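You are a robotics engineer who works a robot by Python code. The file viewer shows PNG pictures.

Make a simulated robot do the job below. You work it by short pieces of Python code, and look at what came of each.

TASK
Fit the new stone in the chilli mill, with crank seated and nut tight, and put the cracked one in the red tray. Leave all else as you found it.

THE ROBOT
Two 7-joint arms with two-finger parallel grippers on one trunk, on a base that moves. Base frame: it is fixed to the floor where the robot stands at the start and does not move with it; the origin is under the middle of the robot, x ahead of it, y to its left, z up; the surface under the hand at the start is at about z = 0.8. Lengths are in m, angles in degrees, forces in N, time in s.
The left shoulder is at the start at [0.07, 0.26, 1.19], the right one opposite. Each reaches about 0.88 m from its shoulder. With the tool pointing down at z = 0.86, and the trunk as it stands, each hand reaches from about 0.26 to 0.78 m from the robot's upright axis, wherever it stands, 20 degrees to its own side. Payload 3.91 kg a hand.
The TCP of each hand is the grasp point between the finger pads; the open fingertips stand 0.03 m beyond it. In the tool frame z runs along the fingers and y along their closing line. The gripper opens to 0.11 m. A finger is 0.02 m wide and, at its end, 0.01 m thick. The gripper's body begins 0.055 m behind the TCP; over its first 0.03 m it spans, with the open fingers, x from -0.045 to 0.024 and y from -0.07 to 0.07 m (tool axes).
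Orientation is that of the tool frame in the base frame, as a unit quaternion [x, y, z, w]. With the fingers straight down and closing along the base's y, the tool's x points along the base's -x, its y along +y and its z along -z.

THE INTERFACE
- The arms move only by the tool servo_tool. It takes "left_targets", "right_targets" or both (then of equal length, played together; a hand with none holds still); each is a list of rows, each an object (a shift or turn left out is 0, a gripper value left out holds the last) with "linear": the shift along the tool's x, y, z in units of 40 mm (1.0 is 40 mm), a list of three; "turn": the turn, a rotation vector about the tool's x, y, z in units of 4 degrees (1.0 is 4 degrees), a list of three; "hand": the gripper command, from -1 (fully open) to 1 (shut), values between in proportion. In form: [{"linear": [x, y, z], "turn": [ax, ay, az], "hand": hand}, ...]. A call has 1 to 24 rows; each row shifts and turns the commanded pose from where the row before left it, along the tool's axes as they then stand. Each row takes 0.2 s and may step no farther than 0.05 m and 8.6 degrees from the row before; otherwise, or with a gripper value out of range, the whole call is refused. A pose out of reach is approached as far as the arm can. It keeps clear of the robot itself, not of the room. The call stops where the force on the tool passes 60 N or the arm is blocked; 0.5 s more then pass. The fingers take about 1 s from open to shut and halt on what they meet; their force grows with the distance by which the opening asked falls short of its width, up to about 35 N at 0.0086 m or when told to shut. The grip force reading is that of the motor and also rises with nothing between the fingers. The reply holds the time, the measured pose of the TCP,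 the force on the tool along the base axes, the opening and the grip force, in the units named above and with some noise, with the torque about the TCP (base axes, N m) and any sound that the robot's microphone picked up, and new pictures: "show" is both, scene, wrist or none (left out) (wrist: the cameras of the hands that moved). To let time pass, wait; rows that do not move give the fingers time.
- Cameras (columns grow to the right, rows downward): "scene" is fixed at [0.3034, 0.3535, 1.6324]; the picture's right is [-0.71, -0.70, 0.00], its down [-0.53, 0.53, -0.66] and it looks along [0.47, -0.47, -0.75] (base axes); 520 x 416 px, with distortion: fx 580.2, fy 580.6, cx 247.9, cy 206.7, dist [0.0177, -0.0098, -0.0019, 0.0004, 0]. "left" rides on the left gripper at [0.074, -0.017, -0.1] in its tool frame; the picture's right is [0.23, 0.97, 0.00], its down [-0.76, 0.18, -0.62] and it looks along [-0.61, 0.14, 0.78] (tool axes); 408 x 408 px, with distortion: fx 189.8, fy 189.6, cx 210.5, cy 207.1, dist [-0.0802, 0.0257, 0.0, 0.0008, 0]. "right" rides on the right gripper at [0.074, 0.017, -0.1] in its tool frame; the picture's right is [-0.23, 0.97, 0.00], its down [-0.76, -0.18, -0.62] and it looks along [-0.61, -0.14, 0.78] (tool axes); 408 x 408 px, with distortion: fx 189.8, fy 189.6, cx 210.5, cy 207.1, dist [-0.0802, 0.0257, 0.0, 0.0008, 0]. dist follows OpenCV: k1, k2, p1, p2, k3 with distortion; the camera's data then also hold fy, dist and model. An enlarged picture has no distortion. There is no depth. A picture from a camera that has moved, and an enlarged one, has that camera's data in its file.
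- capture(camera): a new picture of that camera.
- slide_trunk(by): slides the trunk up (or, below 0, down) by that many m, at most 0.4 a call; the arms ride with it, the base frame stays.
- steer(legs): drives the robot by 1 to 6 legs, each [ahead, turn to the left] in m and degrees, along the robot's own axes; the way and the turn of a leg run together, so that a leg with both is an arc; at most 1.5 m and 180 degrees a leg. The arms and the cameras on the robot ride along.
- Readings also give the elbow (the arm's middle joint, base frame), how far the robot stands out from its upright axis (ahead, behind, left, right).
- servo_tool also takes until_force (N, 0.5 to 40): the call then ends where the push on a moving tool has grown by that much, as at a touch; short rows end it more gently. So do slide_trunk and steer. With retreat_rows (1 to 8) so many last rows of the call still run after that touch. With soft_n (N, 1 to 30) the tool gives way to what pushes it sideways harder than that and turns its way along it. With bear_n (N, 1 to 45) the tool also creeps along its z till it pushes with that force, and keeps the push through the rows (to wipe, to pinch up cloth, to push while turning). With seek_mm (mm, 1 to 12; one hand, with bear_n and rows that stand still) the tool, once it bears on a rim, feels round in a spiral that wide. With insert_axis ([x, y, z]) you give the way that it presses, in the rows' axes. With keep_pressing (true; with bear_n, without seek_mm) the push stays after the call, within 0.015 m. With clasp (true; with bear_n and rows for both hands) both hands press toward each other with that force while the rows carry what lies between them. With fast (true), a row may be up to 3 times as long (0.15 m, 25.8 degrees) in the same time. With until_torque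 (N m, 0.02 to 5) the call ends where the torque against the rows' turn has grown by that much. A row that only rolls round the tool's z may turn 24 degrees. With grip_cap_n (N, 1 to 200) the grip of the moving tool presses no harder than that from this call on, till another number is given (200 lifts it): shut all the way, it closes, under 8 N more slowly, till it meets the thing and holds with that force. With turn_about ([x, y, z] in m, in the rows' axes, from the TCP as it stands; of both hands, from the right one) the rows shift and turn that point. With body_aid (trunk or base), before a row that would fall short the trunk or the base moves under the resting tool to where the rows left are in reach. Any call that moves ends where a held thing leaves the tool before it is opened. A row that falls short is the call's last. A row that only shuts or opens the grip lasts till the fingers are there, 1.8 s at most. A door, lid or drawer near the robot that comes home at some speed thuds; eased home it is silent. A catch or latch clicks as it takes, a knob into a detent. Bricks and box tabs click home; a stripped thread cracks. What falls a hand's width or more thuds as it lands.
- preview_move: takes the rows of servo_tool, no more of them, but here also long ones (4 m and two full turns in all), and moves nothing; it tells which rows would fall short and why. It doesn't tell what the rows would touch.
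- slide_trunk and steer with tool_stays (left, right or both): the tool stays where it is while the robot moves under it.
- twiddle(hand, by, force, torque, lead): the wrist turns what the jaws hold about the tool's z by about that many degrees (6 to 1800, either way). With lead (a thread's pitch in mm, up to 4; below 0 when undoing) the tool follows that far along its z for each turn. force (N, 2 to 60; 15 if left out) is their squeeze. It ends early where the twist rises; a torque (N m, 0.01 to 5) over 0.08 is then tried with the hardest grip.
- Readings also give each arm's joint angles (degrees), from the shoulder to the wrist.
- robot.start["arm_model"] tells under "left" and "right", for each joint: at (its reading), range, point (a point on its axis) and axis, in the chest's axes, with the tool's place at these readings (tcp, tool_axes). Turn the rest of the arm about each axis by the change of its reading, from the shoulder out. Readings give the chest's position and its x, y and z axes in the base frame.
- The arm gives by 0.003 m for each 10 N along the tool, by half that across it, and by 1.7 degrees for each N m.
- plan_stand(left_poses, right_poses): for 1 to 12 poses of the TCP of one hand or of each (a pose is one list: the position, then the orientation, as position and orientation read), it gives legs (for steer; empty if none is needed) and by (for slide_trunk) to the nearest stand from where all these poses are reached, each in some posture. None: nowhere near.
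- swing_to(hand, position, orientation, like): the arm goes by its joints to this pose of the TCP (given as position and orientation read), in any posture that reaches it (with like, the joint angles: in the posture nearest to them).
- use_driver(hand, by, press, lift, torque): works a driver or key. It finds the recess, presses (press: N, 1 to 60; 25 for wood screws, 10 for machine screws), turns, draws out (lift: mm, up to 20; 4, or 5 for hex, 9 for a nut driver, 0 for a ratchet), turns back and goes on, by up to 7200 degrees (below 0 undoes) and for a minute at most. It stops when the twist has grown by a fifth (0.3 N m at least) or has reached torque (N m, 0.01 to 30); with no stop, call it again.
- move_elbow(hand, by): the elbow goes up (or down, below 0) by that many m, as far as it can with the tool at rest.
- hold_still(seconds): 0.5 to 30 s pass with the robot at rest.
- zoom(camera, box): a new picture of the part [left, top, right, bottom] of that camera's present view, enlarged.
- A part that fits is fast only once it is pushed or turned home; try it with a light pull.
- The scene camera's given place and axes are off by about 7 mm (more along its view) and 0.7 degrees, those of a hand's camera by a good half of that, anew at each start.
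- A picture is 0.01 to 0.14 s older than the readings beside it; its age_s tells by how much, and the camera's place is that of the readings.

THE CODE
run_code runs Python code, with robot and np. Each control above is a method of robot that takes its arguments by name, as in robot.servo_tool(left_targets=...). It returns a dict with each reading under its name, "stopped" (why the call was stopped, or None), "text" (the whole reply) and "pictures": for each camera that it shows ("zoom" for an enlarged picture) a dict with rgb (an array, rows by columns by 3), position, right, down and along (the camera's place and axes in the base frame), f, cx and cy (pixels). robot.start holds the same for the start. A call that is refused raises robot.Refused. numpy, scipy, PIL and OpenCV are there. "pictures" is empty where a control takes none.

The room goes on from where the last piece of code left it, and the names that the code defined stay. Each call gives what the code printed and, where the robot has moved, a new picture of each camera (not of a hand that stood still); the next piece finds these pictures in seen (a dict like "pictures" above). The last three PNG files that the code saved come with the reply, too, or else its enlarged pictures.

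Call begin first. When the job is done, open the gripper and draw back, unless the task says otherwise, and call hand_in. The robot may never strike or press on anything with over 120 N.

Request:
begin()

```text
The code runs in /workdir/runs/start0.
t: 0.0
left_position: [0.548, 0.3149, 1.051]
left_orientation: [0.0, 1.0, 0.0, 0.0]
left_ft_force: [-0.6, -0.4, 0.7]
left_moment: [-0.01, 0.03, -0.03]
left_grip_width: 0.1099
left_gripper_force: 0.0
left_joint angles: [117.2, 37.0, -112.0, 94.1, -83.6, 21.1, 144.1]
left_elbow: [0.358, 0.4621, 1.328]
right_position: [0.5887, -0.2816, 1.1255]
right_orientation: [-0.001, 1.0, 0.001, -0.001]
right_ft_force: [0.8, -0.2, 0.1]
right_moment: [-0.03, 0.0, -0.03]
right_grip_width: 0.11
right_gripper_force: 0.0
right_joint angles: [125.6, 24.2, -120.9, 77.5, -83.6, 34.4, 136.3]
right_elbow: [0.3707, -0.3906, 1.387]
trunk travel left (down, up): [-0.7, 0.24]
robot x, y, heading: [-0.0002, -0.0002, 0.0]
stands out: [0.643, 0.284, 0.545, 0.475]
chest position: [0.0004, 0.0004, 1.1897]
chest axes: [[1.0, 0.0, -0.0002], [0.0, 1.0, 0.0], [0.0002, 0.0, 1.0]]
at 0 s; pictures: scene, right, left
```

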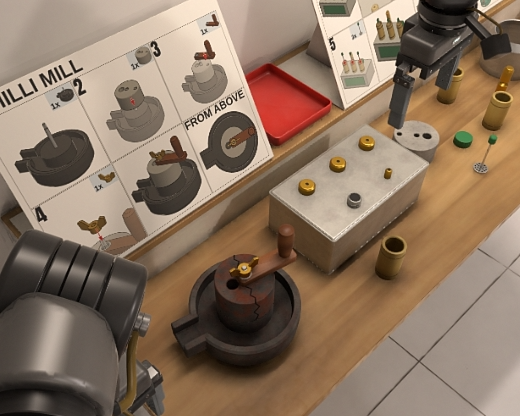

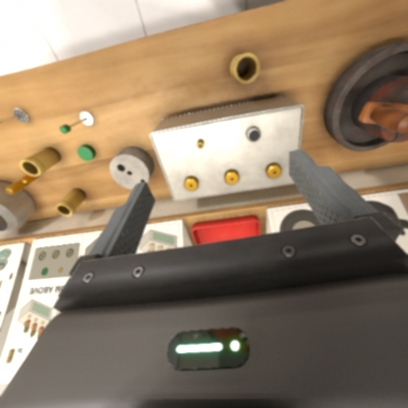

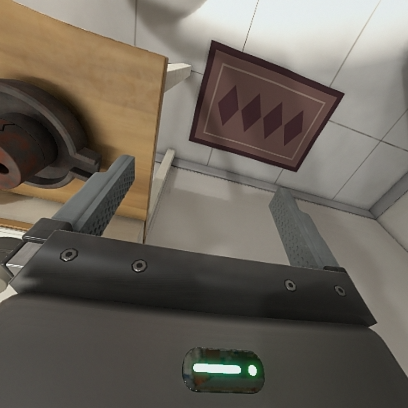

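```python
print(robot.start.keys())
from PIL import Image
def save(p,name,scale=1):
    im=Image.fromarray(p['rgb'] if isinstance(p,dict) else p)
    if scale!=1: im=im.resize((int(im.width*scale),int(im.height*scale)),Image.LANCZOS)
    im.save(name)
r=robot.zoom(camera='scene',box=[0,20,280,260]);print(r['pictures']['zoom']['rgb'].shape)
save(r['pictures']['zoom'],'a.png')
r=robot.zoom(camera='scene',box=[160,210,320,380]);save(r['pictures']['zoom'],'b.png')
r=robot.zoom(camera='scene',box=[360,60,520,200]);save(r['pictures']['zoom'],'c.png')
print(r['text'])
print({k:v for k,v in r['pictures']['zoom'].items() if k!='rgb'})
```

```text
dict_keys(['stopped', 'text', 't', 'left_position', 'left_orientation', 'left_ft_force', 'left_moment', 'left_grip_width', 'left_gripper_force', 'left_joint angles', 'left_elbow', 'right_position', 'right_orientation', 'right_ft_force', 'right_moment', 'right_grip_width', 'right_gripper_force', 'right_joint angles', 'right_elbow', 'trunk travel left (down, up)', 'robot x, y, heading', 'stands out', 'chest position', 'chest axes', 'pictures', 'arm_model'])
(417, 520, 3)
2.99 times; it has an f, cx and cy of its own
{'position': array([0.3034, 0.3535, 1.6324]), 'right': array([-0.71  , -0.7042,  0.    ]), 'down': array([-0.5285,  0.5328, -0.661 ]), 'along': array([ 0.4655, -0.4693, -0.7504]), 'f': 1734.0, 'cx': -298.0, 'cy': 436.4, 'age_s': 0.068}
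at 0 s; pictures: a.png, b.png, c.png
```

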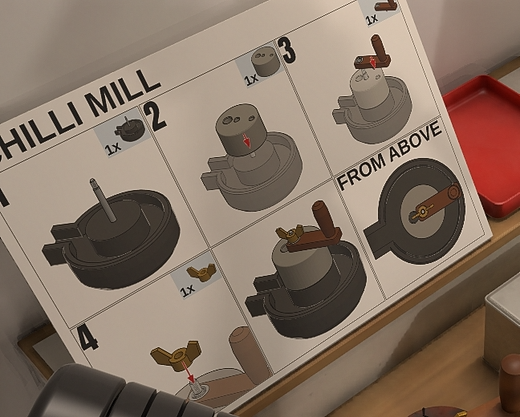

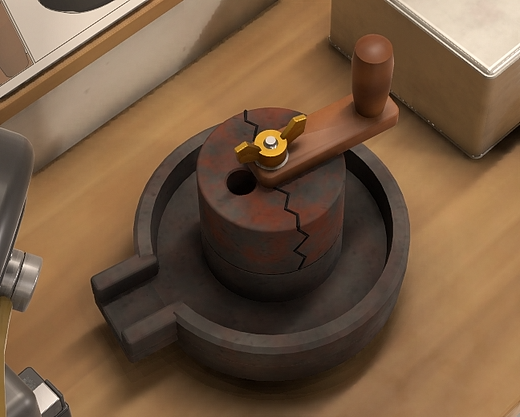

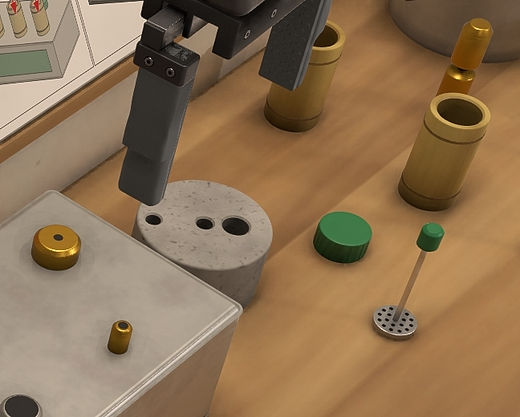

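```python
r=robot.zoom(camera='scene',box=[150,20,250,110]);save(r['pictures']['zoom'],'a.png',1.5)
r=robot.zoom(camera='scene',box=[90,45,190,145]);save(r['pictures']['zoom'],'b.png',1.5)
r=robot.zoom(camera='scene',box=[120,110,270,230]);save(r['pictures']['zoom'],'c.png',1.5)
```

```text
at 0 s; pictures: a.png, b.png, c.png
```

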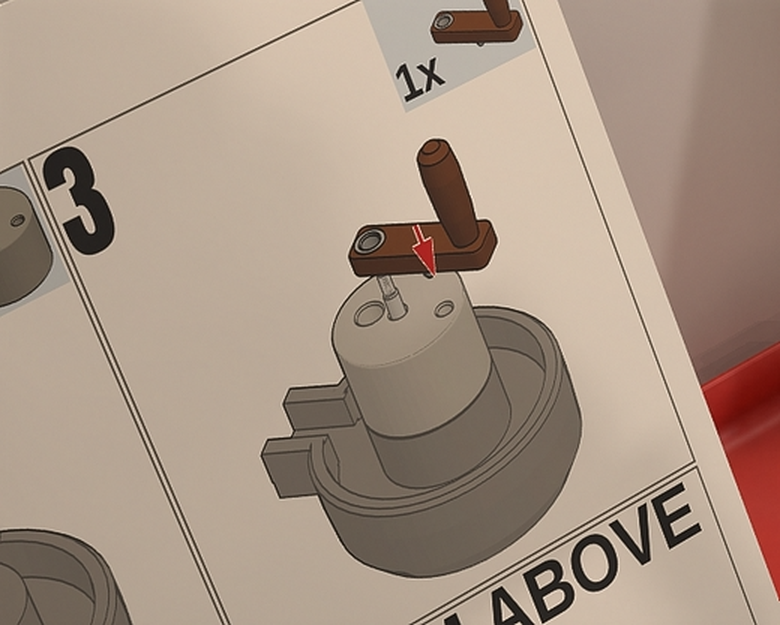

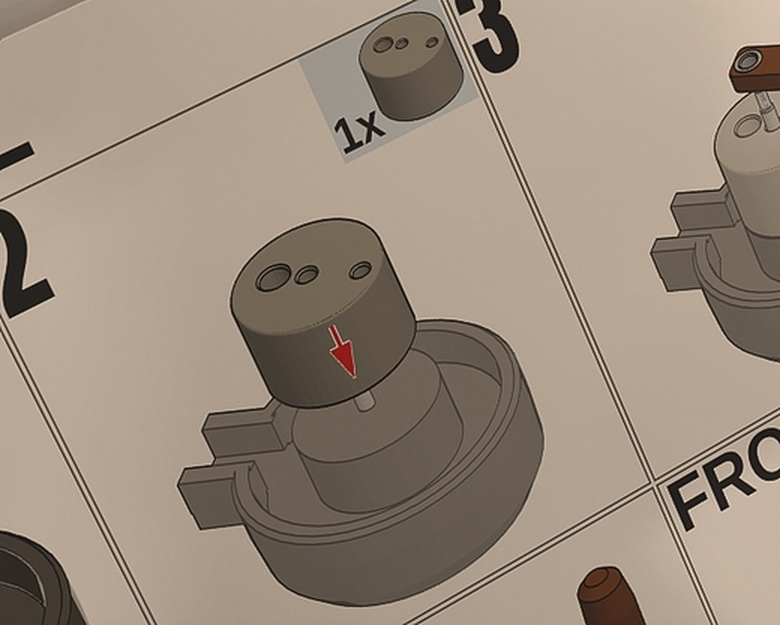

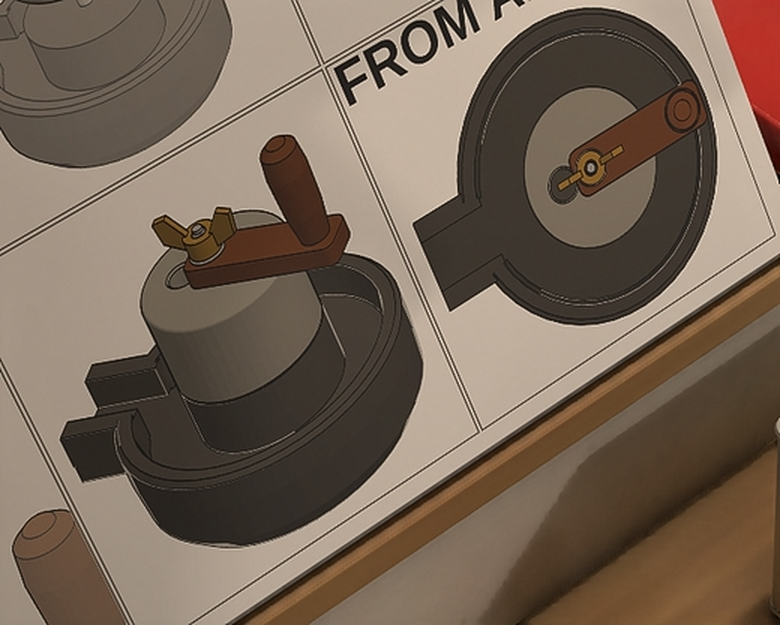

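```python
r=robot.zoom(camera='scene',box=[210,220,305,310]);save(r['pictures']['zoom'],'a.png',1.5)
r=robot.zoom(camera='scene',box=[50,160,160,260]);save(r['pictures']['zoom'],'b.png',1.5)
r=robot.zoom(camera='scene',box=[220,50,360,160]);save(r['pictures']['zoom'],'c.png',1.5)
print(robot.start['arm_model'])
for k,p in robot.start['pictures'].items(): print(k,{a:b for a,b in p.items() if a!='rgb'})
```

```text
{'left': {'at': [117.24, 37.0, -111.97, 94.14, -83.65, 21.06, 144.14], 'range': [[-66.0, 170.0], [-23.0, 147.0], [-147.0, 147.0], [2.0, 144.0], [-84.0, 84.0], [-115.0, 115.0], [-172.0, 172.0]], 'point': [[0.0698, 0.1878, 0.0001], [0.0698, 0.2601, 0.0001], [0.1504, 0.3284, 0.0416], [0.3591, 0.4648, 0.1361], [0.5252, 0.3003, 0.1233], [0.5477, 0.3166, 0.0509], [0.5477, 0.3166, -0.0041]], 'axis': [[0.0, -1.0, 0.0], [-0.458, 0.0, 0.889], [-0.71, -0.6017, -0.3658], [0.2246, 0.2988, -0.9275], [-0.7563, -0.5467, -0.3593], [-0.5858, 0.8104, 0.0], [0.0001, 0.0001, 1.0]], 'slides': [False, False, False, False, False, False, False], 'tcp': [0.5477, 0.3166, -0.1391], 'tool_axes': [[-1.0, -0.0001, 0.0001], [-0.0001, 1.0, -0.0001], [-0.0001, -0.0001, -1.0]]}, 'right': {'at': [125.64, 24.21, -120.86, 77.47, -83.65, 34.39, 136.31], 'range': [[-66.0, 170.0], [-23.0, 147.0], [-147.0, 147.0], [2.0, 144.0], [-84.0, 84.0], [-115.0, 115.0], [-172.0, 172.0]], 'point': [[0.0698, -0.1878, 0.0001], [0.0698, -0.2602, 0.0001], [0.1539, -0.3067, 0.0604], [0.3683, -0.3911, 0.1947], [0.5567, -0.252, 0.191], [0.5883, -0.2823, 0.127], [0.5883, -0.2823, 0.072]], 'axis': [[0.0, -1.0, 0.0], [0.5828, 0.0, -0.8126], [0.7411, -0.41, 0.5316], [-0.3294, 0.4678, 0.8202], [0.5966, -0.5701, 0.5648], [0.6908, 0.723, 0.0], [0.0, 0.0, -1.0]], 'slides': [False, False, False, False, False, False, False], 'tcp':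 [0.5883, -0.2823, -0.063], 'tool_axes': [[-1.0, 0.0001, 0.0], [0.0001, 1.0, 0.0], [0.0, 0.0, -1.0]]}}
scene {'position': array([0.3034, 0.3535, 1.6324]), 'right': array([-0.71  , -0.7042,  0.    ]), 'down': array([-0.5285,  0.5328, -0.661 ]), 'along': array([ 0.4655, -0.4693, -0.7504]), 'f': 580.2, 'cx': 247.9, 'cy': 206.7, 'fy': 580.6, 'dist': array([ 0.0177, -0.0098, -0.0019,  0.0004,  0.    ]), 'model': 'radial', 'age_s': 0.068}
right {'position': array([ 0.5147, -0.2645,  1.2277]), 'right': array([ 0.2271,  0.9739, -0.0013]), 'down': array([ 0.7625, -0.1769,  0.6223]), 'along': array([ 0.6059, -0.1423, -0.7828]), 'f': 189.8, 'cx': 210.5, 'cy': 207.1, 'fy': 189.6, 'dist': array([-0.0802,  0.0257,  0.    ,  0.0008,  0.    ]), 'model': 'radial', 'age_s': 0.076}
left {'position': array([0.4752, 0.2996, 1.1517]), 'right': array([-2.267e-01,  9.739e-01, -9.000e-04]), 'down': array([0.7614, 0.1778, 0.6234]), 'along': array([ 0.6074,  0.1407, -0.7819]), 'f': 189.8, 'cx': 210.5, 'cy': 207.1, 'fy': 189.6, 'dist': array([-0.0802,  0.0257,  0.    ,  0.0008,  0.    ]), 'model': 'radial', 'age_s': 0.07}
at 0 s; pictures: a.png, b.png, c.png
```

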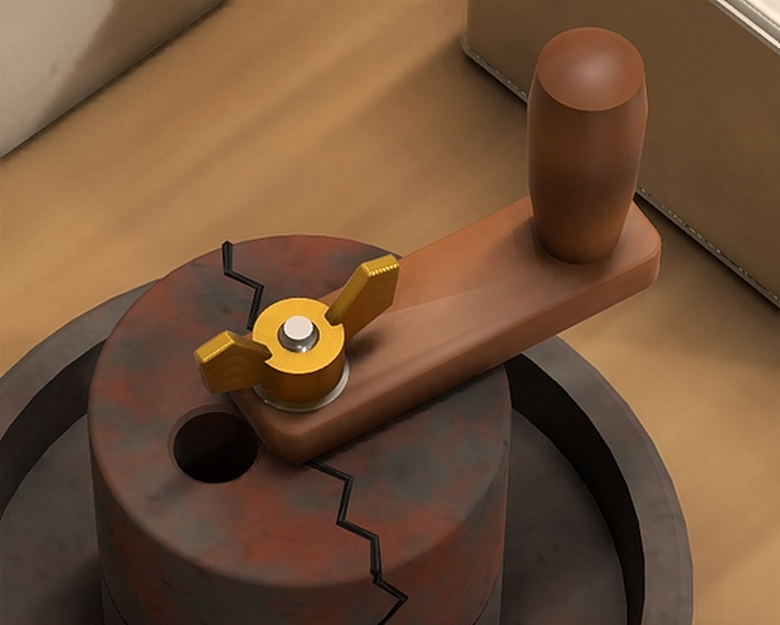

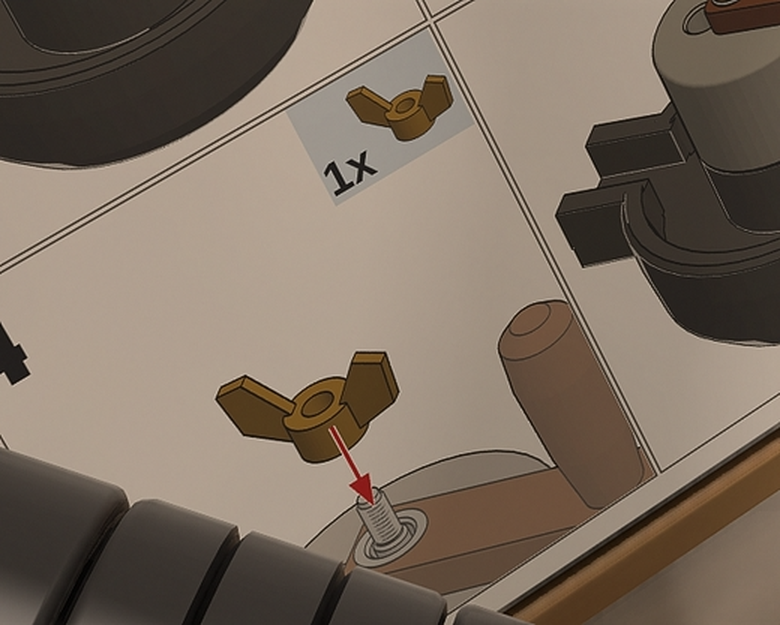

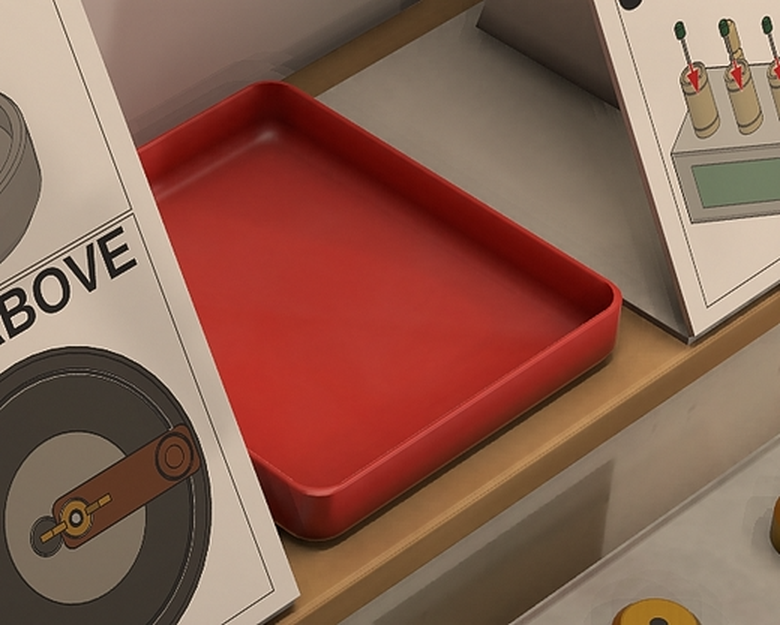

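```python
import cv2
from scipy.spatial.transform import Rotation as Rot
def ray(p,u,v):
    fx=p['f'];fy=p.get('fy',fx)
    if 'dist' in p and p['dist'] is not None:
        K=np.array([[fx,0,p['cx']],[0,fy,p['cy']],[0,0,1.]])
        x,y=cv2.undistortPointsIter(np.array([[[u,v]]],float),K,np.array(p['dist'],float),None,None,(3,100,1e-9))[0,0]
    else:
        x=(u-p['cx'])/fx;y=(v-p['cy'])/fy
    d=np.array(p['along'])+x*np.array(p['right'])+y*np.array(p['down'])
    return np.array(p['position'],float),d/np.linalg.norm(d)
def proj(p,X):
    X=np.atleast_2d(np.array(X,float))-np.array(p['position'])
    c=np.stack([X@np.array(p['right']),X@np.array(p['down']),X@np.array(p['along'])],1)
    fx=p['f'];fy=p.get('fy',fx)
    K=np.array([[fx,0,p['cx']],[0,fy,p['cy']],[0,0,1.]])
    d=np.array(p['dist'],float) if 'dist' in p and p['dist'] is not None else np.zeros(5)
    return cv2.projectPoints(c,np.zeros(3),np.zeros(3),K,d)[0][:,0].squeeze()
def atz(p,u,v,z):
    o,d=ray(p,u,v);return o+d*(z-o[2])/d[2]
def tri(*obs):
    A=np.zeros((3,3));b=np.zeros(3);rs=[]
    for p,u,v in obs:
        o,d=ray(p,u,v);M=np.eye(3)-np.outer(d,d);A+=M;b+=M@o;rs.append((o,M))
    X=np.linalg.solve(A,b)
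    return X,[round(float(np.linalg.norm(M@(X-o)))*1000,1) for o,M in rs]
np.set_printoptions(precision=4,suppress=True,linewidth=150)
S=robot.start['pictures']
print('stone',tri((S['scene'],416,136),(S['right'],126,170)))
print('cup',tri((S['scene'],393,245),(S['right'],246,68)))
print('green',tri((S['scene'],464,137),(S['right'],85,153)))
print('knob',tri((S['scene'],307,185),(S['right'],274,171)))
print('box corner',tri((S['scene'],333,240),(S['right'],303,106)))
print('tray c',tri((S['scene'],331,102),(S['right'],193,226)))
print('tray c',tri((S['scene'],277,139),(S['right'],258,217)))
for z in (0.88,0.9,0.92): print(atz(S['scene'],245,266,z))
save(S['right'],'a.png',2.5);save(S['left'],'b.png',2.5);save(S['scene'],'c.png',2)
```

```text
stone (array([ 0.6595, -0.4765,  0.8773]), [8.8, 8.8])
cup (array([ 0.5359, -0.2151,  0.8931]), [3.4, 3.4])
green (array([ 0.5968, -0.5343,  0.883 ]), [2.7, 2.7])
knob (array([ 0.6994, -0.1902,  0.9263]), [5.0, 5.0])
box corner (array([ 0.6011, -0.1395,  0.9149]), [3.4, 3.4])
tray c (array([ 0.7962, -0.3701,  0.9366]), [10.9, 10.9])
tray c (array([ 0.8029, -0.2285,  0.933 ]), [9.0, 9.0])
[ 0.6852 -0.0249  0.88  ]
[ 0.675  -0.0148  0.9   ]
[ 0.6649 -0.0048  0.92  ]
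at 0 s; pictures: a.png, b.png, c.png
```

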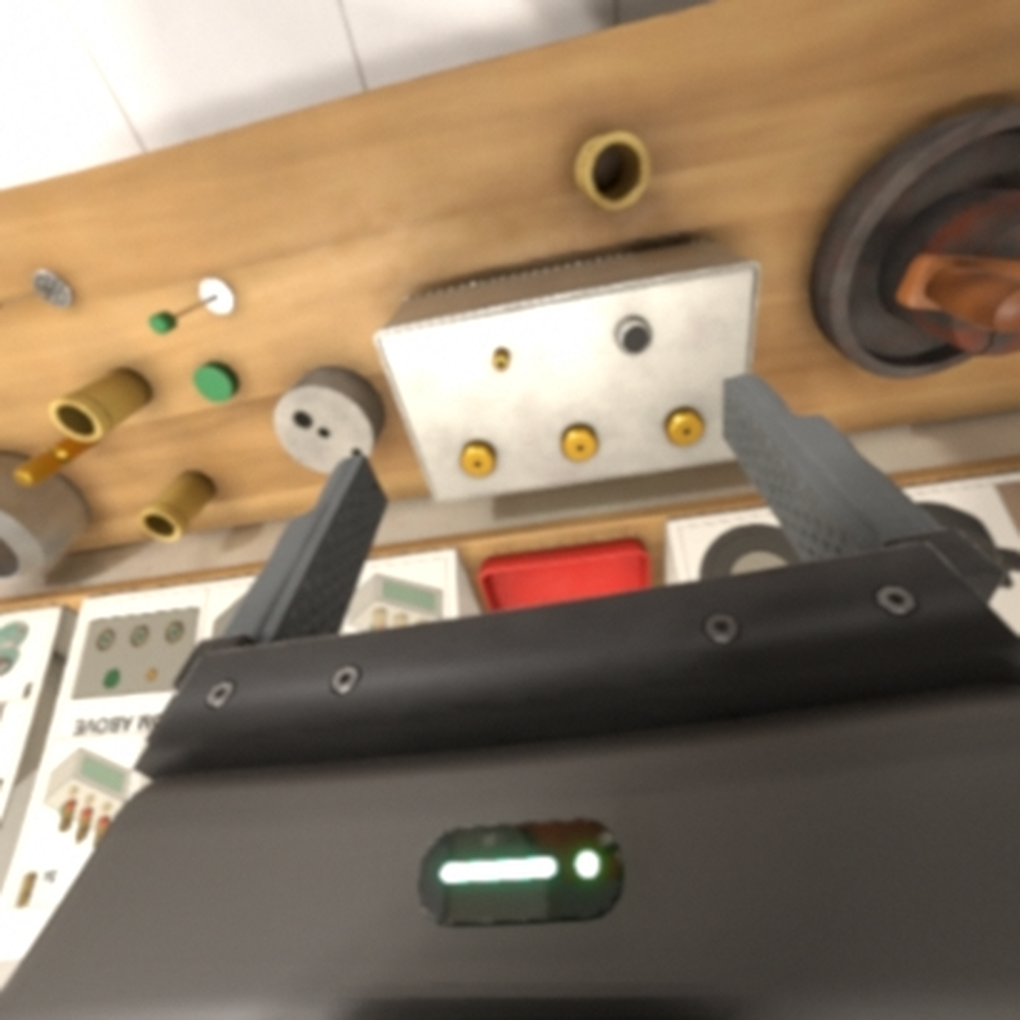

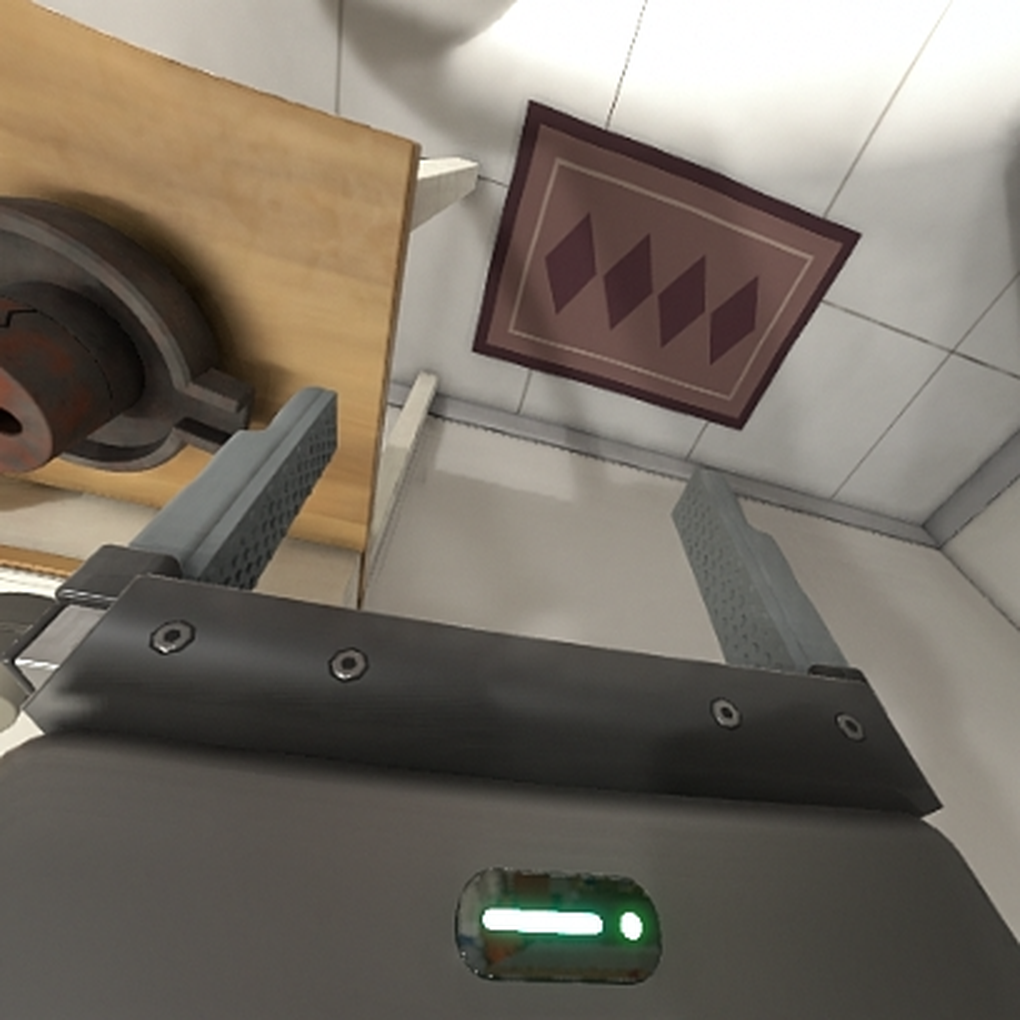

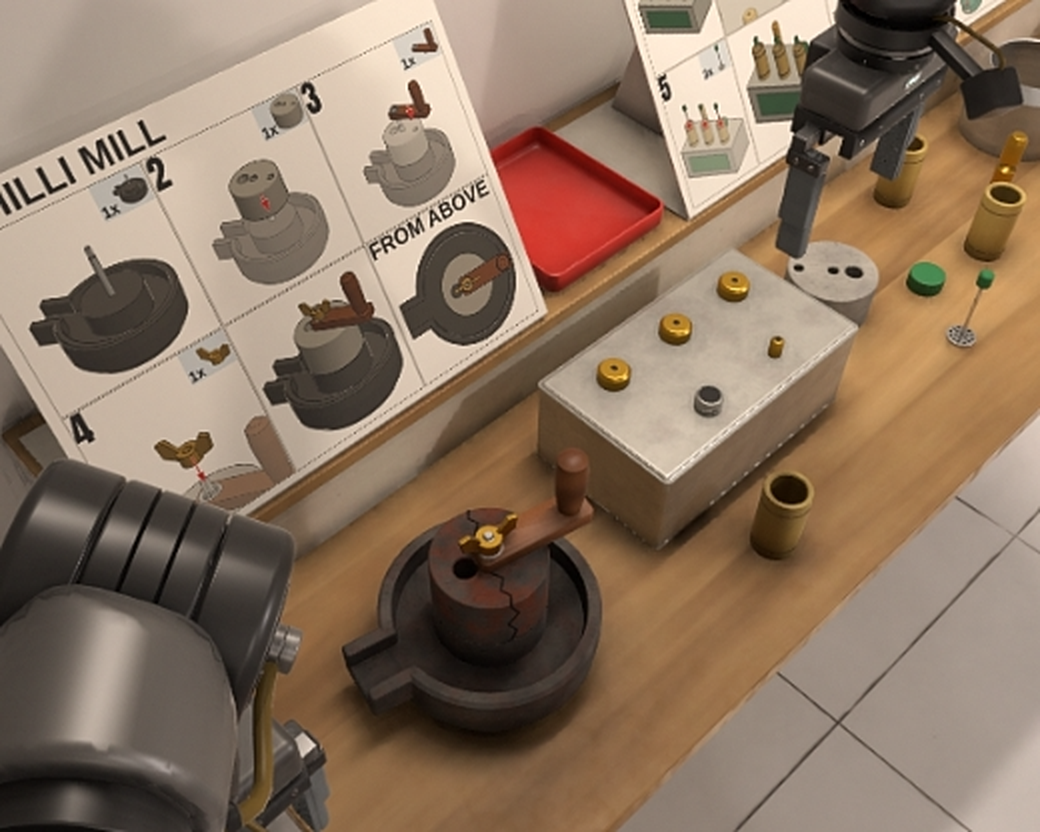

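```python
last=dict(robot.start)
def upd(r):
    global last
    for k,v in r.items():
        if k not in('pictures',): last[k]=v
    return r
def pose(h):
    return np.array(last[h+'_position'],float),Rot.from_quat(last[h+'_orientation'])
R0=Rot.from_quat([0,1,0,0])
def Rd(yaw=0,pitch=0,roll=0):
    # tool down, turned by yaw about base z; pitch>0 leans the fingertips forward (+x) 
    return Rot.from_euler('z',yaw,degrees=True)*Rot.from_euler('y',-pitch,degrees=True)*Rot.from_euler('x',roll,degrees=True)*R0
def rows_to(p0,Q0,p1,Q1,step=0.035,astep=7,hand=None):
    p0=np.array(p0,float);p1=np.array(p1,float)
    rv=(Q0.inv()*Q1).as_rotvec();ang=np.degrees(np.linalg.norm(rv))
    n=max(1,int(np.ceil(max(np.linalg.norm(p1-p0)/step,ang/astep)-1e-6)))
    rows=[];Q=Q0
    for i in range(n):
        row={'linear':(Q.inv().apply((p1-p0)/n)/0.04).tolist(),'turn':(np.degrees(rv)/n/4).tolist()}
        if hand is not None: row['hand']=hand
        rows.append(row);Q=Q*Rot.from_rotvec(rv/n)
    return rows
def brief(h,r=None):
    p,Q=pose(h)
    e=(Q*R0.inv()).as_euler('ZYX',degrees=True)
    s=f"{h} t={last['t']} p={p} ypr={np.round([e[0],-e[1],e[2]],1)} F={last[h+'_ft_force']} M={last[h+'_moment']} w={last[h+'_grip_width']} gf={last[h+'_gripper_force']} q={last[h+'_joint angles']}"
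    if r is not None:
        if r.get('stopped'): s+=f"\n  STOP: {r['stopped']}"
        std=('t:','left_','right_','trunk travel','robot x','stands out','chest ')
        ex=[l for l in r['text'].split('\n') if l.strip() and not l.startswith(std)]
        if ex: s+="\n  "+' | '.join(ex)
    print(s)
def servo(h,rows,quiet=False,**kw):
    r=None
    for i in range(0,len(rows),24):
        r=upd(robot.servo_tool(**{h+'_targets':rows[i:i+24]},**kw))
        if r.get('stopped'): break
    if not quiet or r.get('stopped'): brief(h,r)
    return r
def goto(h,p1=None,Q1=None,step=0.035,astep=7,hand=None,quiet=False,**kw):
    p0,Q0=pose(h)
    if p1 is None:p1=p0
    if Q1 is None:Q1=Q0
    return servo(h,rows_to(p0,Q0,p1,Q1,step,astep,hand),quiet=quiet,**kw)
def rel(h,d,step=0.035,**kw):
    p0,Q0=pose(h);return goto(h,p0+np.array(d),Q0,step=step,**kw)
def prev(h,*ps):
    p0,Q0=pose(h);rows=[]
    for p1,Q1 in ps:
        rows+=rows_to(p0,Q0,p1,Q1,step=0.2,astep=30);p0,Q0=np.array(p1),Q1
    print(robot.preview_move(**{h+'_targets':rows})['text'])
def grip(h,w,**kw):
    v=1 if w<=0 else float(np.clip(1-2*w/0.11,-1,1))
    return servo(h,[{'hand':v}],**kw)
def cap(c):
    return robot.capture(camera=c)['pictures'][c]
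def zoom(c,box):
    return robot.zoom(camera=c,box=[int(round(b)) for b in box])['pictures']['zoom']
goto('left',[0.548,0.315,1.14],Rd(0))
prev('left',([0.62,0.05,1.14],Rd(0)))
prev('left',([0.62,0.05,1.14],Rd(-45)))
prev('left',([0.62,0.05,1.14],Rd(-90)))
```

```text
left t=1.1 p=[0.5483 0.3176 1.1385] ypr=[ 0.  -0.  -0.1] F=[-0.3, 0.6, -0.2] M=[0.05, -0.03, -0.03] w=0.1099 gf=0.1 q=[133.9, 30.5, -128.0, 90.3, -77.8, 36.7, 141.2]
  left joints allow a turn about the tool's z of: [320.0, -30.0]
every row is in reach
every row is in reach
every row is in reach
at 1 s; pictures: scene, left
```

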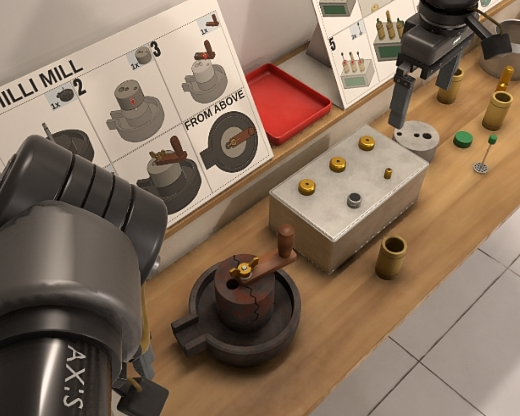

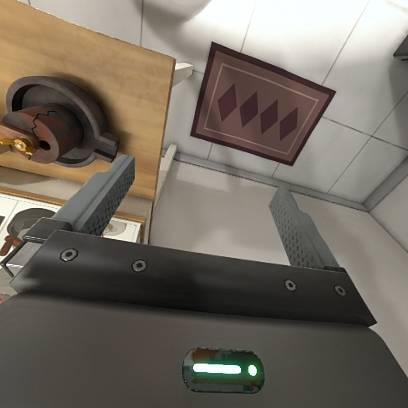

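```python
L1=seen['left']
z=zoom('left',[0,90,100,190]);save(z,'a.png',2);L1z=z
print(tri((S['scene'],246.3,270.0),(L1,20,147)))
ps=[]
for i in range(6):
    r=upd(robot.hold_still(seconds=0.5));ps.append(r['left_position']+r['right_position'])
print(np.array(ps));print(r['text'])
r=robot.capture(camera='left');print(r.keys())
```

```text
(array([0.6536, 0.0057, 0.9334]), [1.8, 1.8])
[[ 0.5482  0.3173  1.1386  0.5887 -0.2817  1.1253]
 [ 0.5483  0.3174  1.1383  0.5888 -0.2816  1.1253]
 [ 0.5484  0.3175  1.1383  0.5889 -0.2816  1.1253]
 [ 0.5484  0.3175  1.1383  0.5889 -0.2815  1.1253]
 [ 0.5484  0.3175  1.1383  0.5889 -0.2815  1.1253]
 [ 0.5484  0.3175  1.1382  0.5889 -0.2815  1.1253]]
t: 4.2
left_position: [0.5484, 0.3175, 1.1382]
left_orientation: [0.0, 1.0, 0.0, 0.0]
left_ft_force: [0.1, -0.2, 0.9]
left_mean force: [0.17, -0.21, 0.09]
left_moment: [0.03, 0.0, 0.0]
left_grip_width: 0.1099
left_gripper_force: 0.0
left_joint angles: [133.9, 30.5, -127.9, 90.4, -77.8, 36.6, 141.2]
left_elbow: [0.329, 0.4317, 1.4124]
right_position: [0.5889, -0.2815, 1.1253]
right_orientation: [-0.001, 1.0, 0.001, -0.001]
right_ft_force: [0.0, -0.6, -0.2]
right_mean force: [-0.14, 0.25, 0.18]
right_moment: [0.02, 0.02, 0.01]
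right_grip_width: 0.11
right_gripper_force: 0.0
right_joint angles: [125.6, 24.2, -120.9, 77.4, -83.6, 34.4, 136.3]
right_elbow: [0.3703, -0.3911, 1.3839]
trunk travel left (down, up): [-0.7, 0.24]
robot x, y, heading: [-0.0002, -0.0002, 0.0]
stands out: [0.643, 0.284, 0.515, 0.474]
chest position: [0.0004, 0.0004, 1.1901]
chest axes: [[1.0, 0.0, -0.0002], [0.0, 1.0, 0.0], [0.0002, 0.0, 1.0]]
dict_keys(['stopped', 'text', 'taken', 'pictures'])
at 4 s; pictures: scene, a.png
```

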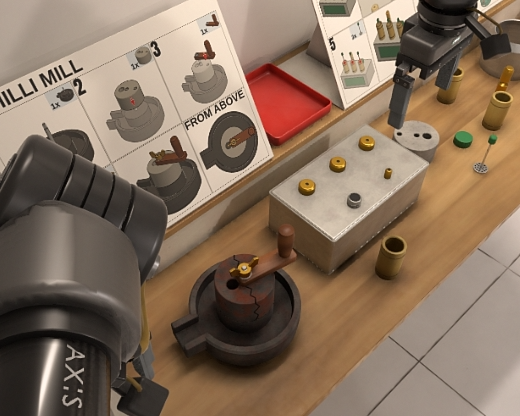

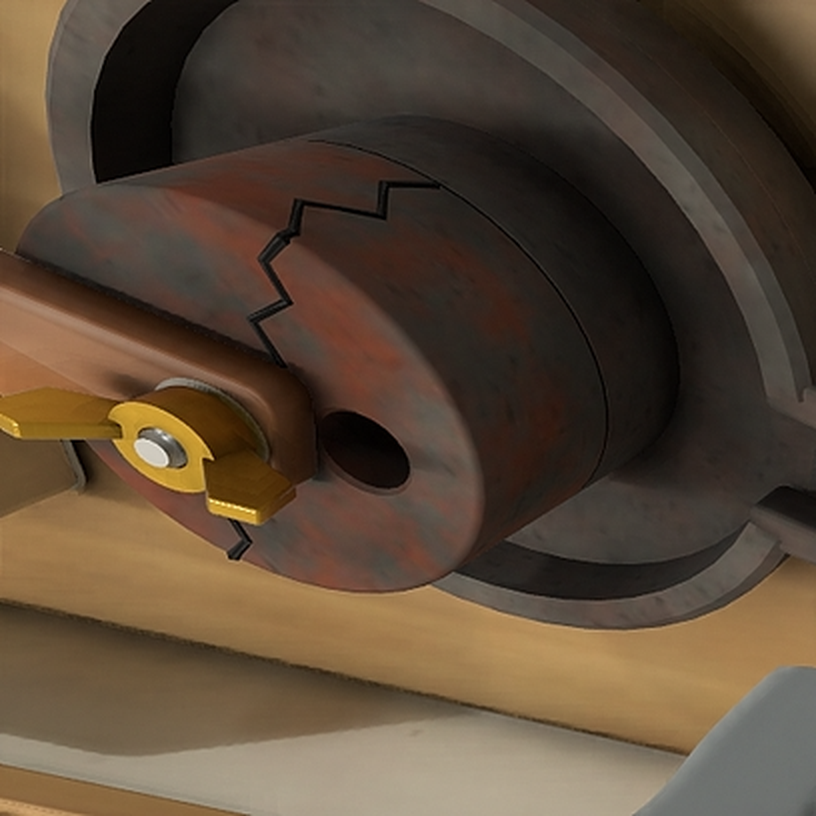

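```python
goto('left',[0.62,0.08,1.12],Rd(0))
A=cap('left')
def zc(c,X,half=35,p=None):
    if p is None: p=cap(c)
    u,v=proj(p,X)
    W=p['rgb'].shape[1];H=p['rgb'].shape[0]
    u=np.clip(u,half,W-half);v=np.clip(v,half,H-half)
    return zoom(c,[u-half,v-half,u+half,v+half])
stud=np.array([0.654,0.006,0.933])
Az=zc('left',stud,50);save(Az,'a.png',2)
```

```text
left t=6.3 p=[0.621  0.0778 1.1208] ypr=[ 0. -0.  0.] F=[0.3, 0.4, -0.2] M=[0.02, 0.01, 0.04] w=0.1099 gf=0.1 q=[123.0, -5.8, -129.0, 56.4, -74.3, 50.1, 147.6]
  left joints allow a turn about the tool's z of: [340.0, -30.0]
at 6 s; pictures: scene, left, a.png
```

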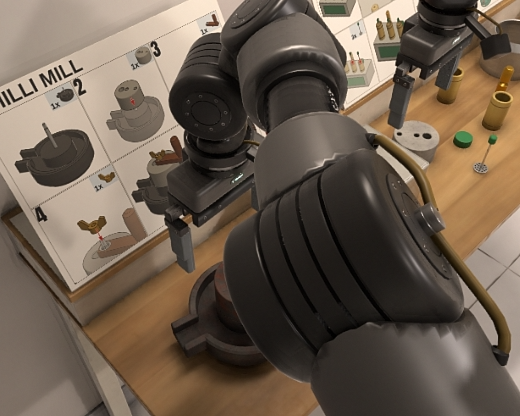

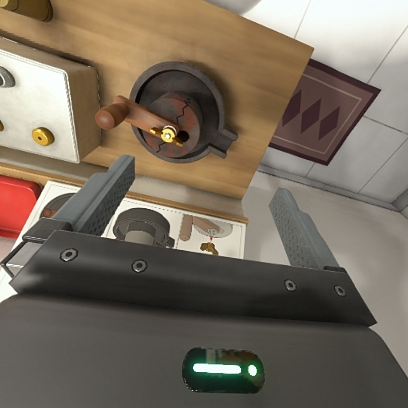

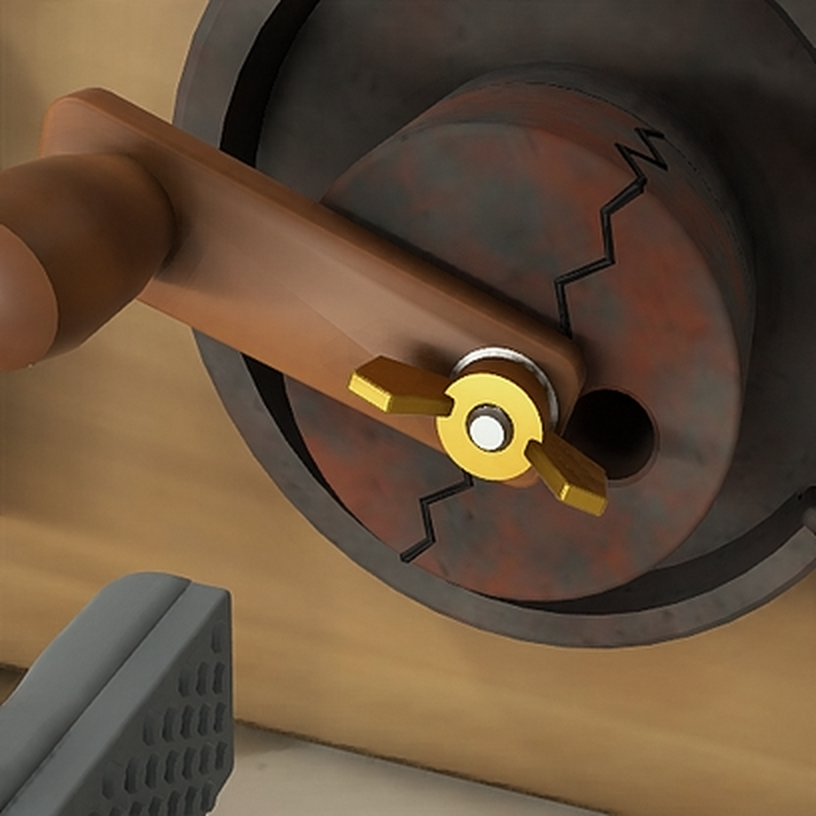

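```python
views=[]
def snap(h,X,half=40,name=None,sc=2):
    upd(robot.hold_still(seconds=0.5))
    P=cap(h);Z=zc(h,X,half,P)
    v=dict(P=P,Z=Z,pose=pose(h),h=h);views.append(v)
    if name: save(Z,name,sc)
    return v
goto('left',[0.66,-0.04,1.10],Rd(0))
v=snap('left',stud+[0,-0.03,0],60,'a.png');B=v
save(v['P'],'b.png',2.5)
save(A,'c.png',2.5)
```

```text
left t=7.5 p=[0.6421 0.0095 1.1088] ypr=[ 0.2 -0.  -0.3] F=[-0.3, -0.3, -0.2] M=[-0.03, 0.0, 0.01] w=0.1099 gf=0.1 q=[118.0, -21.6, -146.5, 35.8, -68.1, 68.6, 147.7]
  left hand out of reach, approached as far as the arm can: row 3 (row 3: joint 2, 3 at its end (1 is at the shoulder); short by 0.021 m and 0.0 degrees) | left joints allow a turn about the tool's z of: [330.0, -20.0]
at 8 s; pictures: scene, left, a.png, b.png, c.png
```

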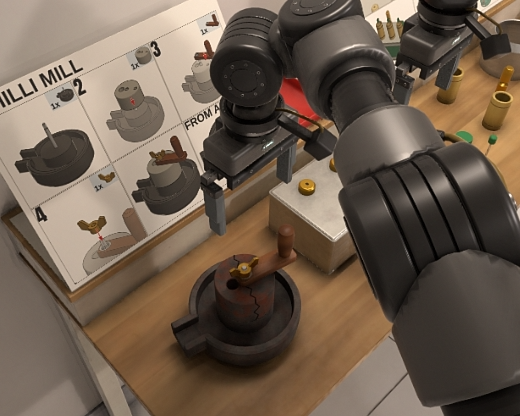

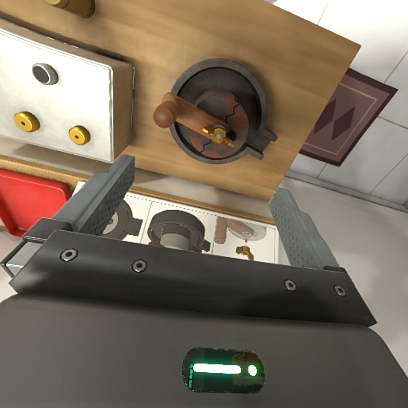

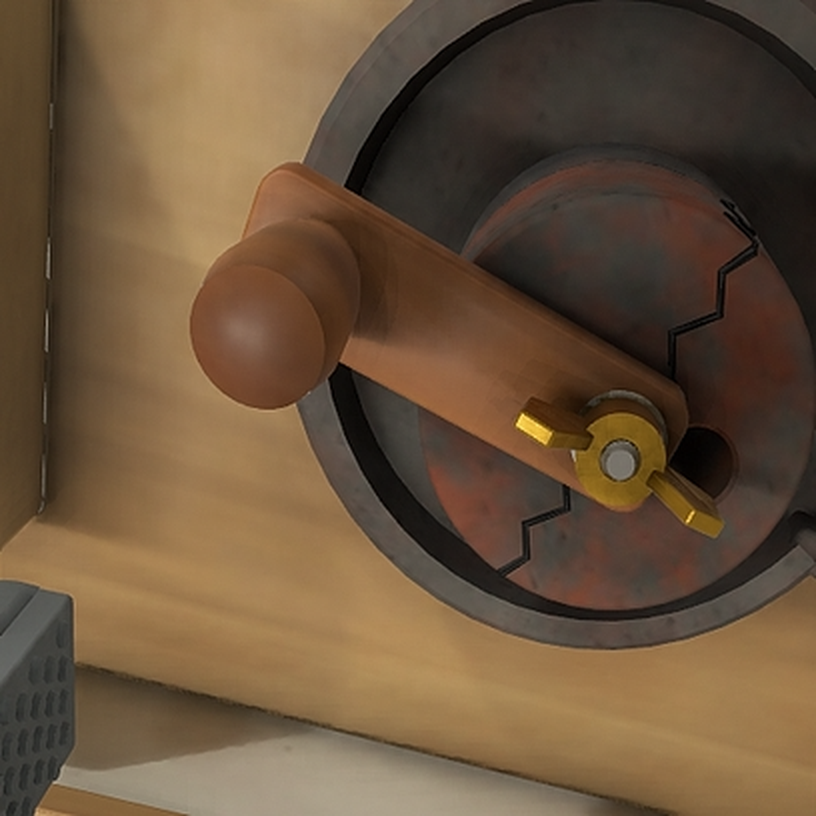

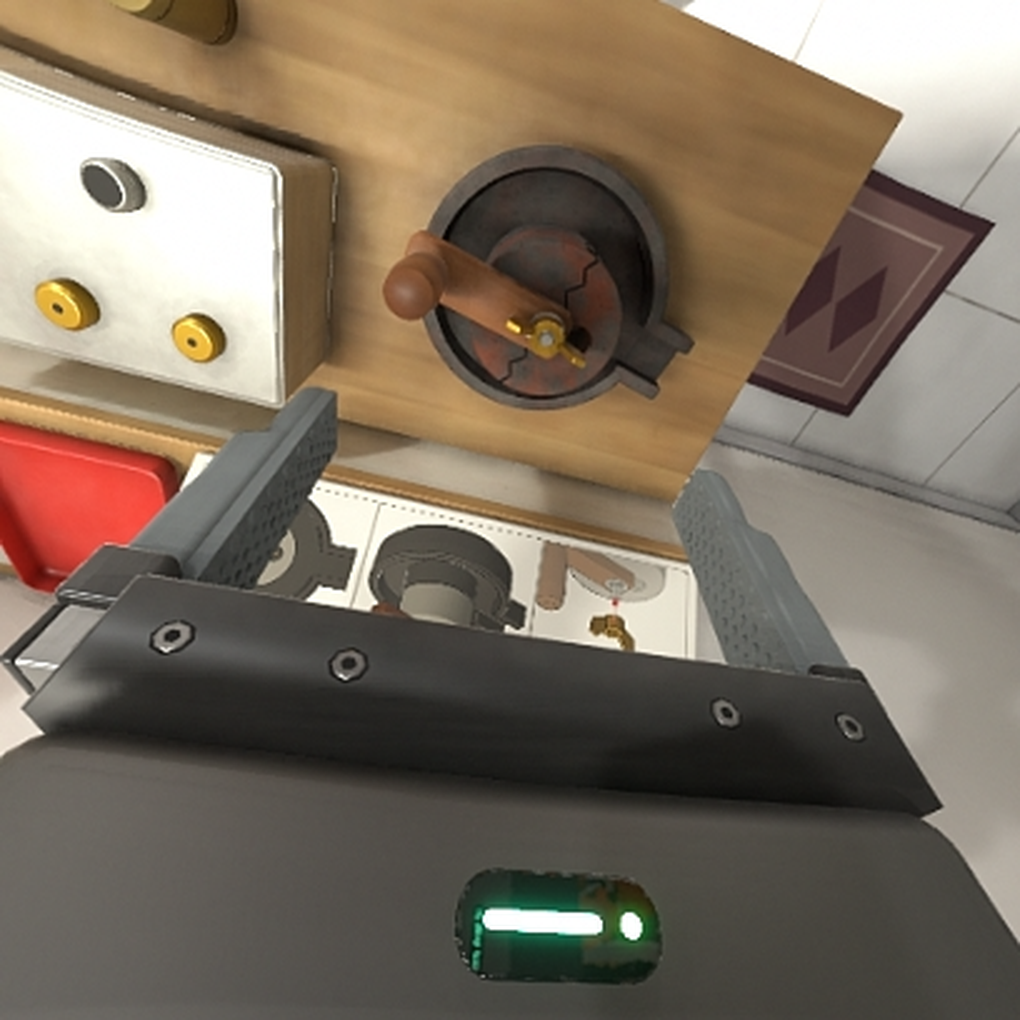

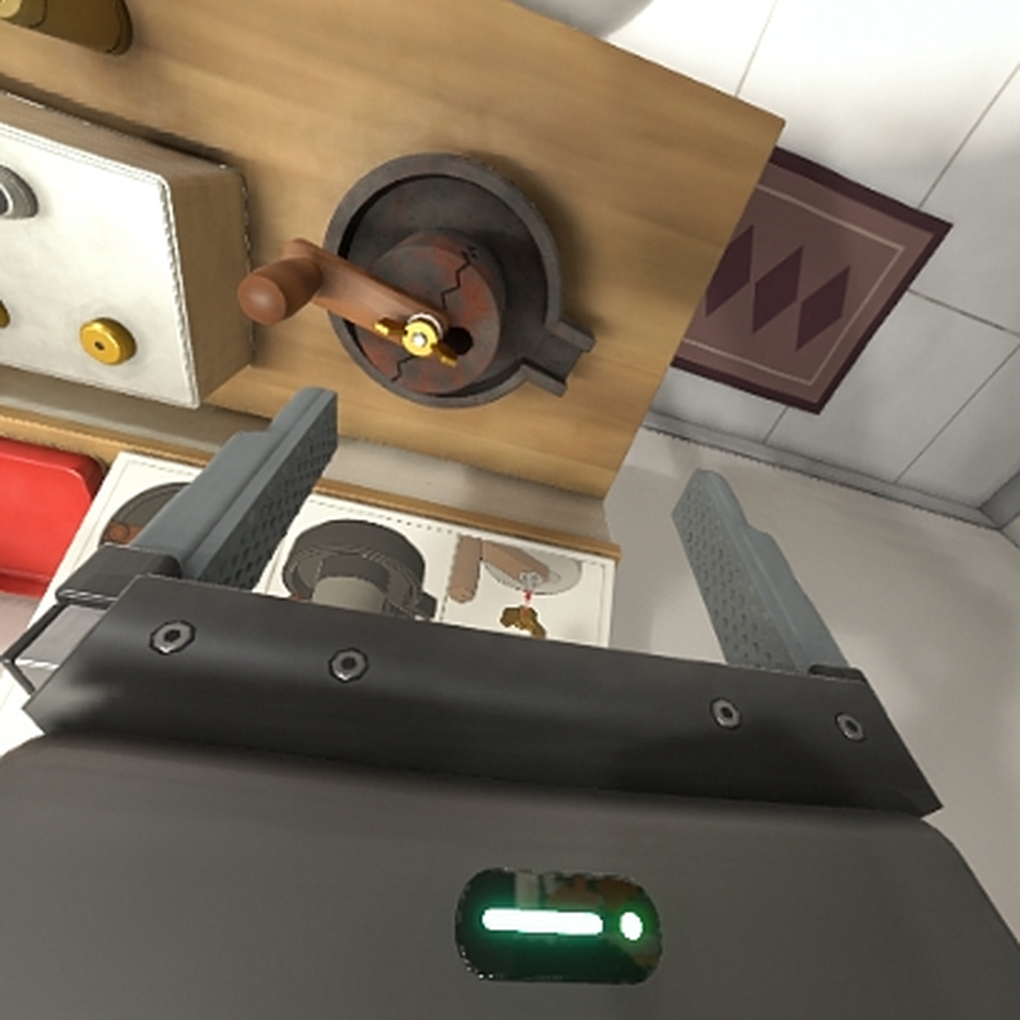

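```python
Bz=B['Z'];BP=B['P']
def T(*o,sc=2): 
    X,e=tri(*[(p,(u+.5)/s-.5,(v+.5)/s-.5) for p,u,v,s in o]);return X,e
print('stud',T((L1z,152,452,2),(Az,487,431,2),(Bz,620,462,2)))
print('feed',T((L1z,366,452,2),(Az,613,437,2)))
print('wing+y',T((L1z,232,508,2),(Az,584,500,2),(Bz,705,522,2)))
print('wing-y',T((Az,370,392,2),(Bz,537,429,2)))
print('crack',T((L1z,254,320,2),(Az,561,283,2),(Bz,673,333,2)))
print('crack2',T((L1z,287,302,2),(Az,610,261,2),(Bz,722,317,2)))
print('handle top',T((A,263,298,2.5),(BP,407,294,2.5)),T((S['scene'],572,462,2),(BP,407,294,2.5)))
print('table corner',T((A,785,120,2.5),(BP,902,113,2.5),(S['left'],418,145,2.5)))
print('table back corner',T((A,603,497,2.5),(BP,675,500,2.5),(S['left'],365,552,2.5)))
print('sheet corner',T((A,121,453,2.5),(BP,199,455,2.5),(S['scene'],548,318,2)))
print('box corner',T((A,167,176,2.5),(BP,277,168,2.5)),T((A,197,405,2.5),(BP,281,403,2.5)))
print('box foot',T((A,244,168,2.5),(BP,336,163,2.5)))
print('knob',T((A,100,346,2.5),(BP,191,342,2.5)))
print('tray corner',T((A,97,462,2.5),(BP,166,463,2.5)))
q=[0,1,0,0]
print(robot.plan_stand(left_poses=[[0.654,0.006,0.93]+q,[0.654,0.006,1.1]+q,[0.654,-0.07,0.95]+q])['text'])
print(robot.plan_stand(right_poses=[[0.654,0.006,0.9]+q,[0.654,0.006,1.1]+q,[0.87,-0.3,0.97]+q,[0.87,-0.3,1.1]+q,[0.66,-0.48,0.85]+q])['text'])
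```

```text
stud (array([0.6462, 0.0197, 0.949 ]), [1.4, 0.9, 1.0])
feed (array([0.6506, 0.041 , 0.9224]), [1.1, 1.1])
wing+y (array([0.6512, 0.0391, 0.9574]), [2.0, 1.2, 1.2])
wing-y (array([0.6426, 0.001 , 0.9552]), [0.4, 0.4])
crack (array([0.6253, 0.0268, 0.9217]), [1.6, 1.0, 1.1])
crack2 (array([0.6194, 0.0357, 0.9225]), [1.7, 0.6, 1.4])
handle top (array([ 0.6303, -0.0504,  0.9827]), [0.9, 0.9]) (array([ 0.626 , -0.0468,  1.0009]), [0.1, 0.1])
table corner (array([0.4844, 0.2331, 0.7938]), [0.6, 0.5, 0.1])
table back corner (array([0.8262, 0.2118, 0.7996]), [1.0, 1.7, 1.9])
sheet corner (array([ 0.7997, -0.2122,  0.9081]), [0.8, 0.6, 1.0])
box corner (array([ 0.6048, -0.1508,  0.8786]), [1.1, 1.1]) (array([ 0.7521, -0.1527,  0.891 ]), [0.3, 0.3])
box foot (array([ 0.602 , -0.1459,  0.7915]), [1.6, 1.6])
knob (array([ 0.7101, -0.2008,  0.9081]), [0.1, 0.1])
tray corner (array([ 0.8375, -0.2624,  0.8785]), [0.1, 0.1])
legs: [[0.0, -63.4], [0.1677, 0.0], [0.0, 63.4]]
by: 0.0
legs: [[0.225, 0.0], [0.0, 15.0]]
by: 0.0
at 8 s; pictures: scene
```

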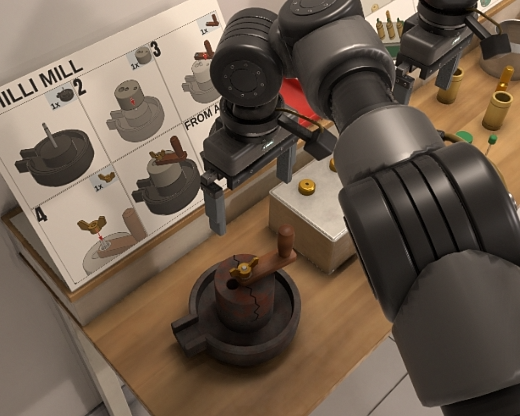

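```python
goto('left',[0.55,0.2,1.13],Rd(0))
prev('left',([0.40,0.3,1.08],Rd(0,-45)))
z=zoom('right',[90,130,170,210]);save(z,'a.png',2);Rz0=z
```

```text
left t=9.9 p=[0.5482 0.201  1.1306] ypr=[ 0.2 -0.  -0.2] F=[0.5, 0.5, -0.3] M=[-0.01, -0.04, 0.0] w=0.1099 gf=0.1 q=[129.5, 20.0, -119.2, 91.0, -75.6, 36.6, 156.1]
  left joints allow a turn about the tool's z of: [340.0, -10.0]
every row is in reach
at 10 s; pictures: scene, left, a.png
```

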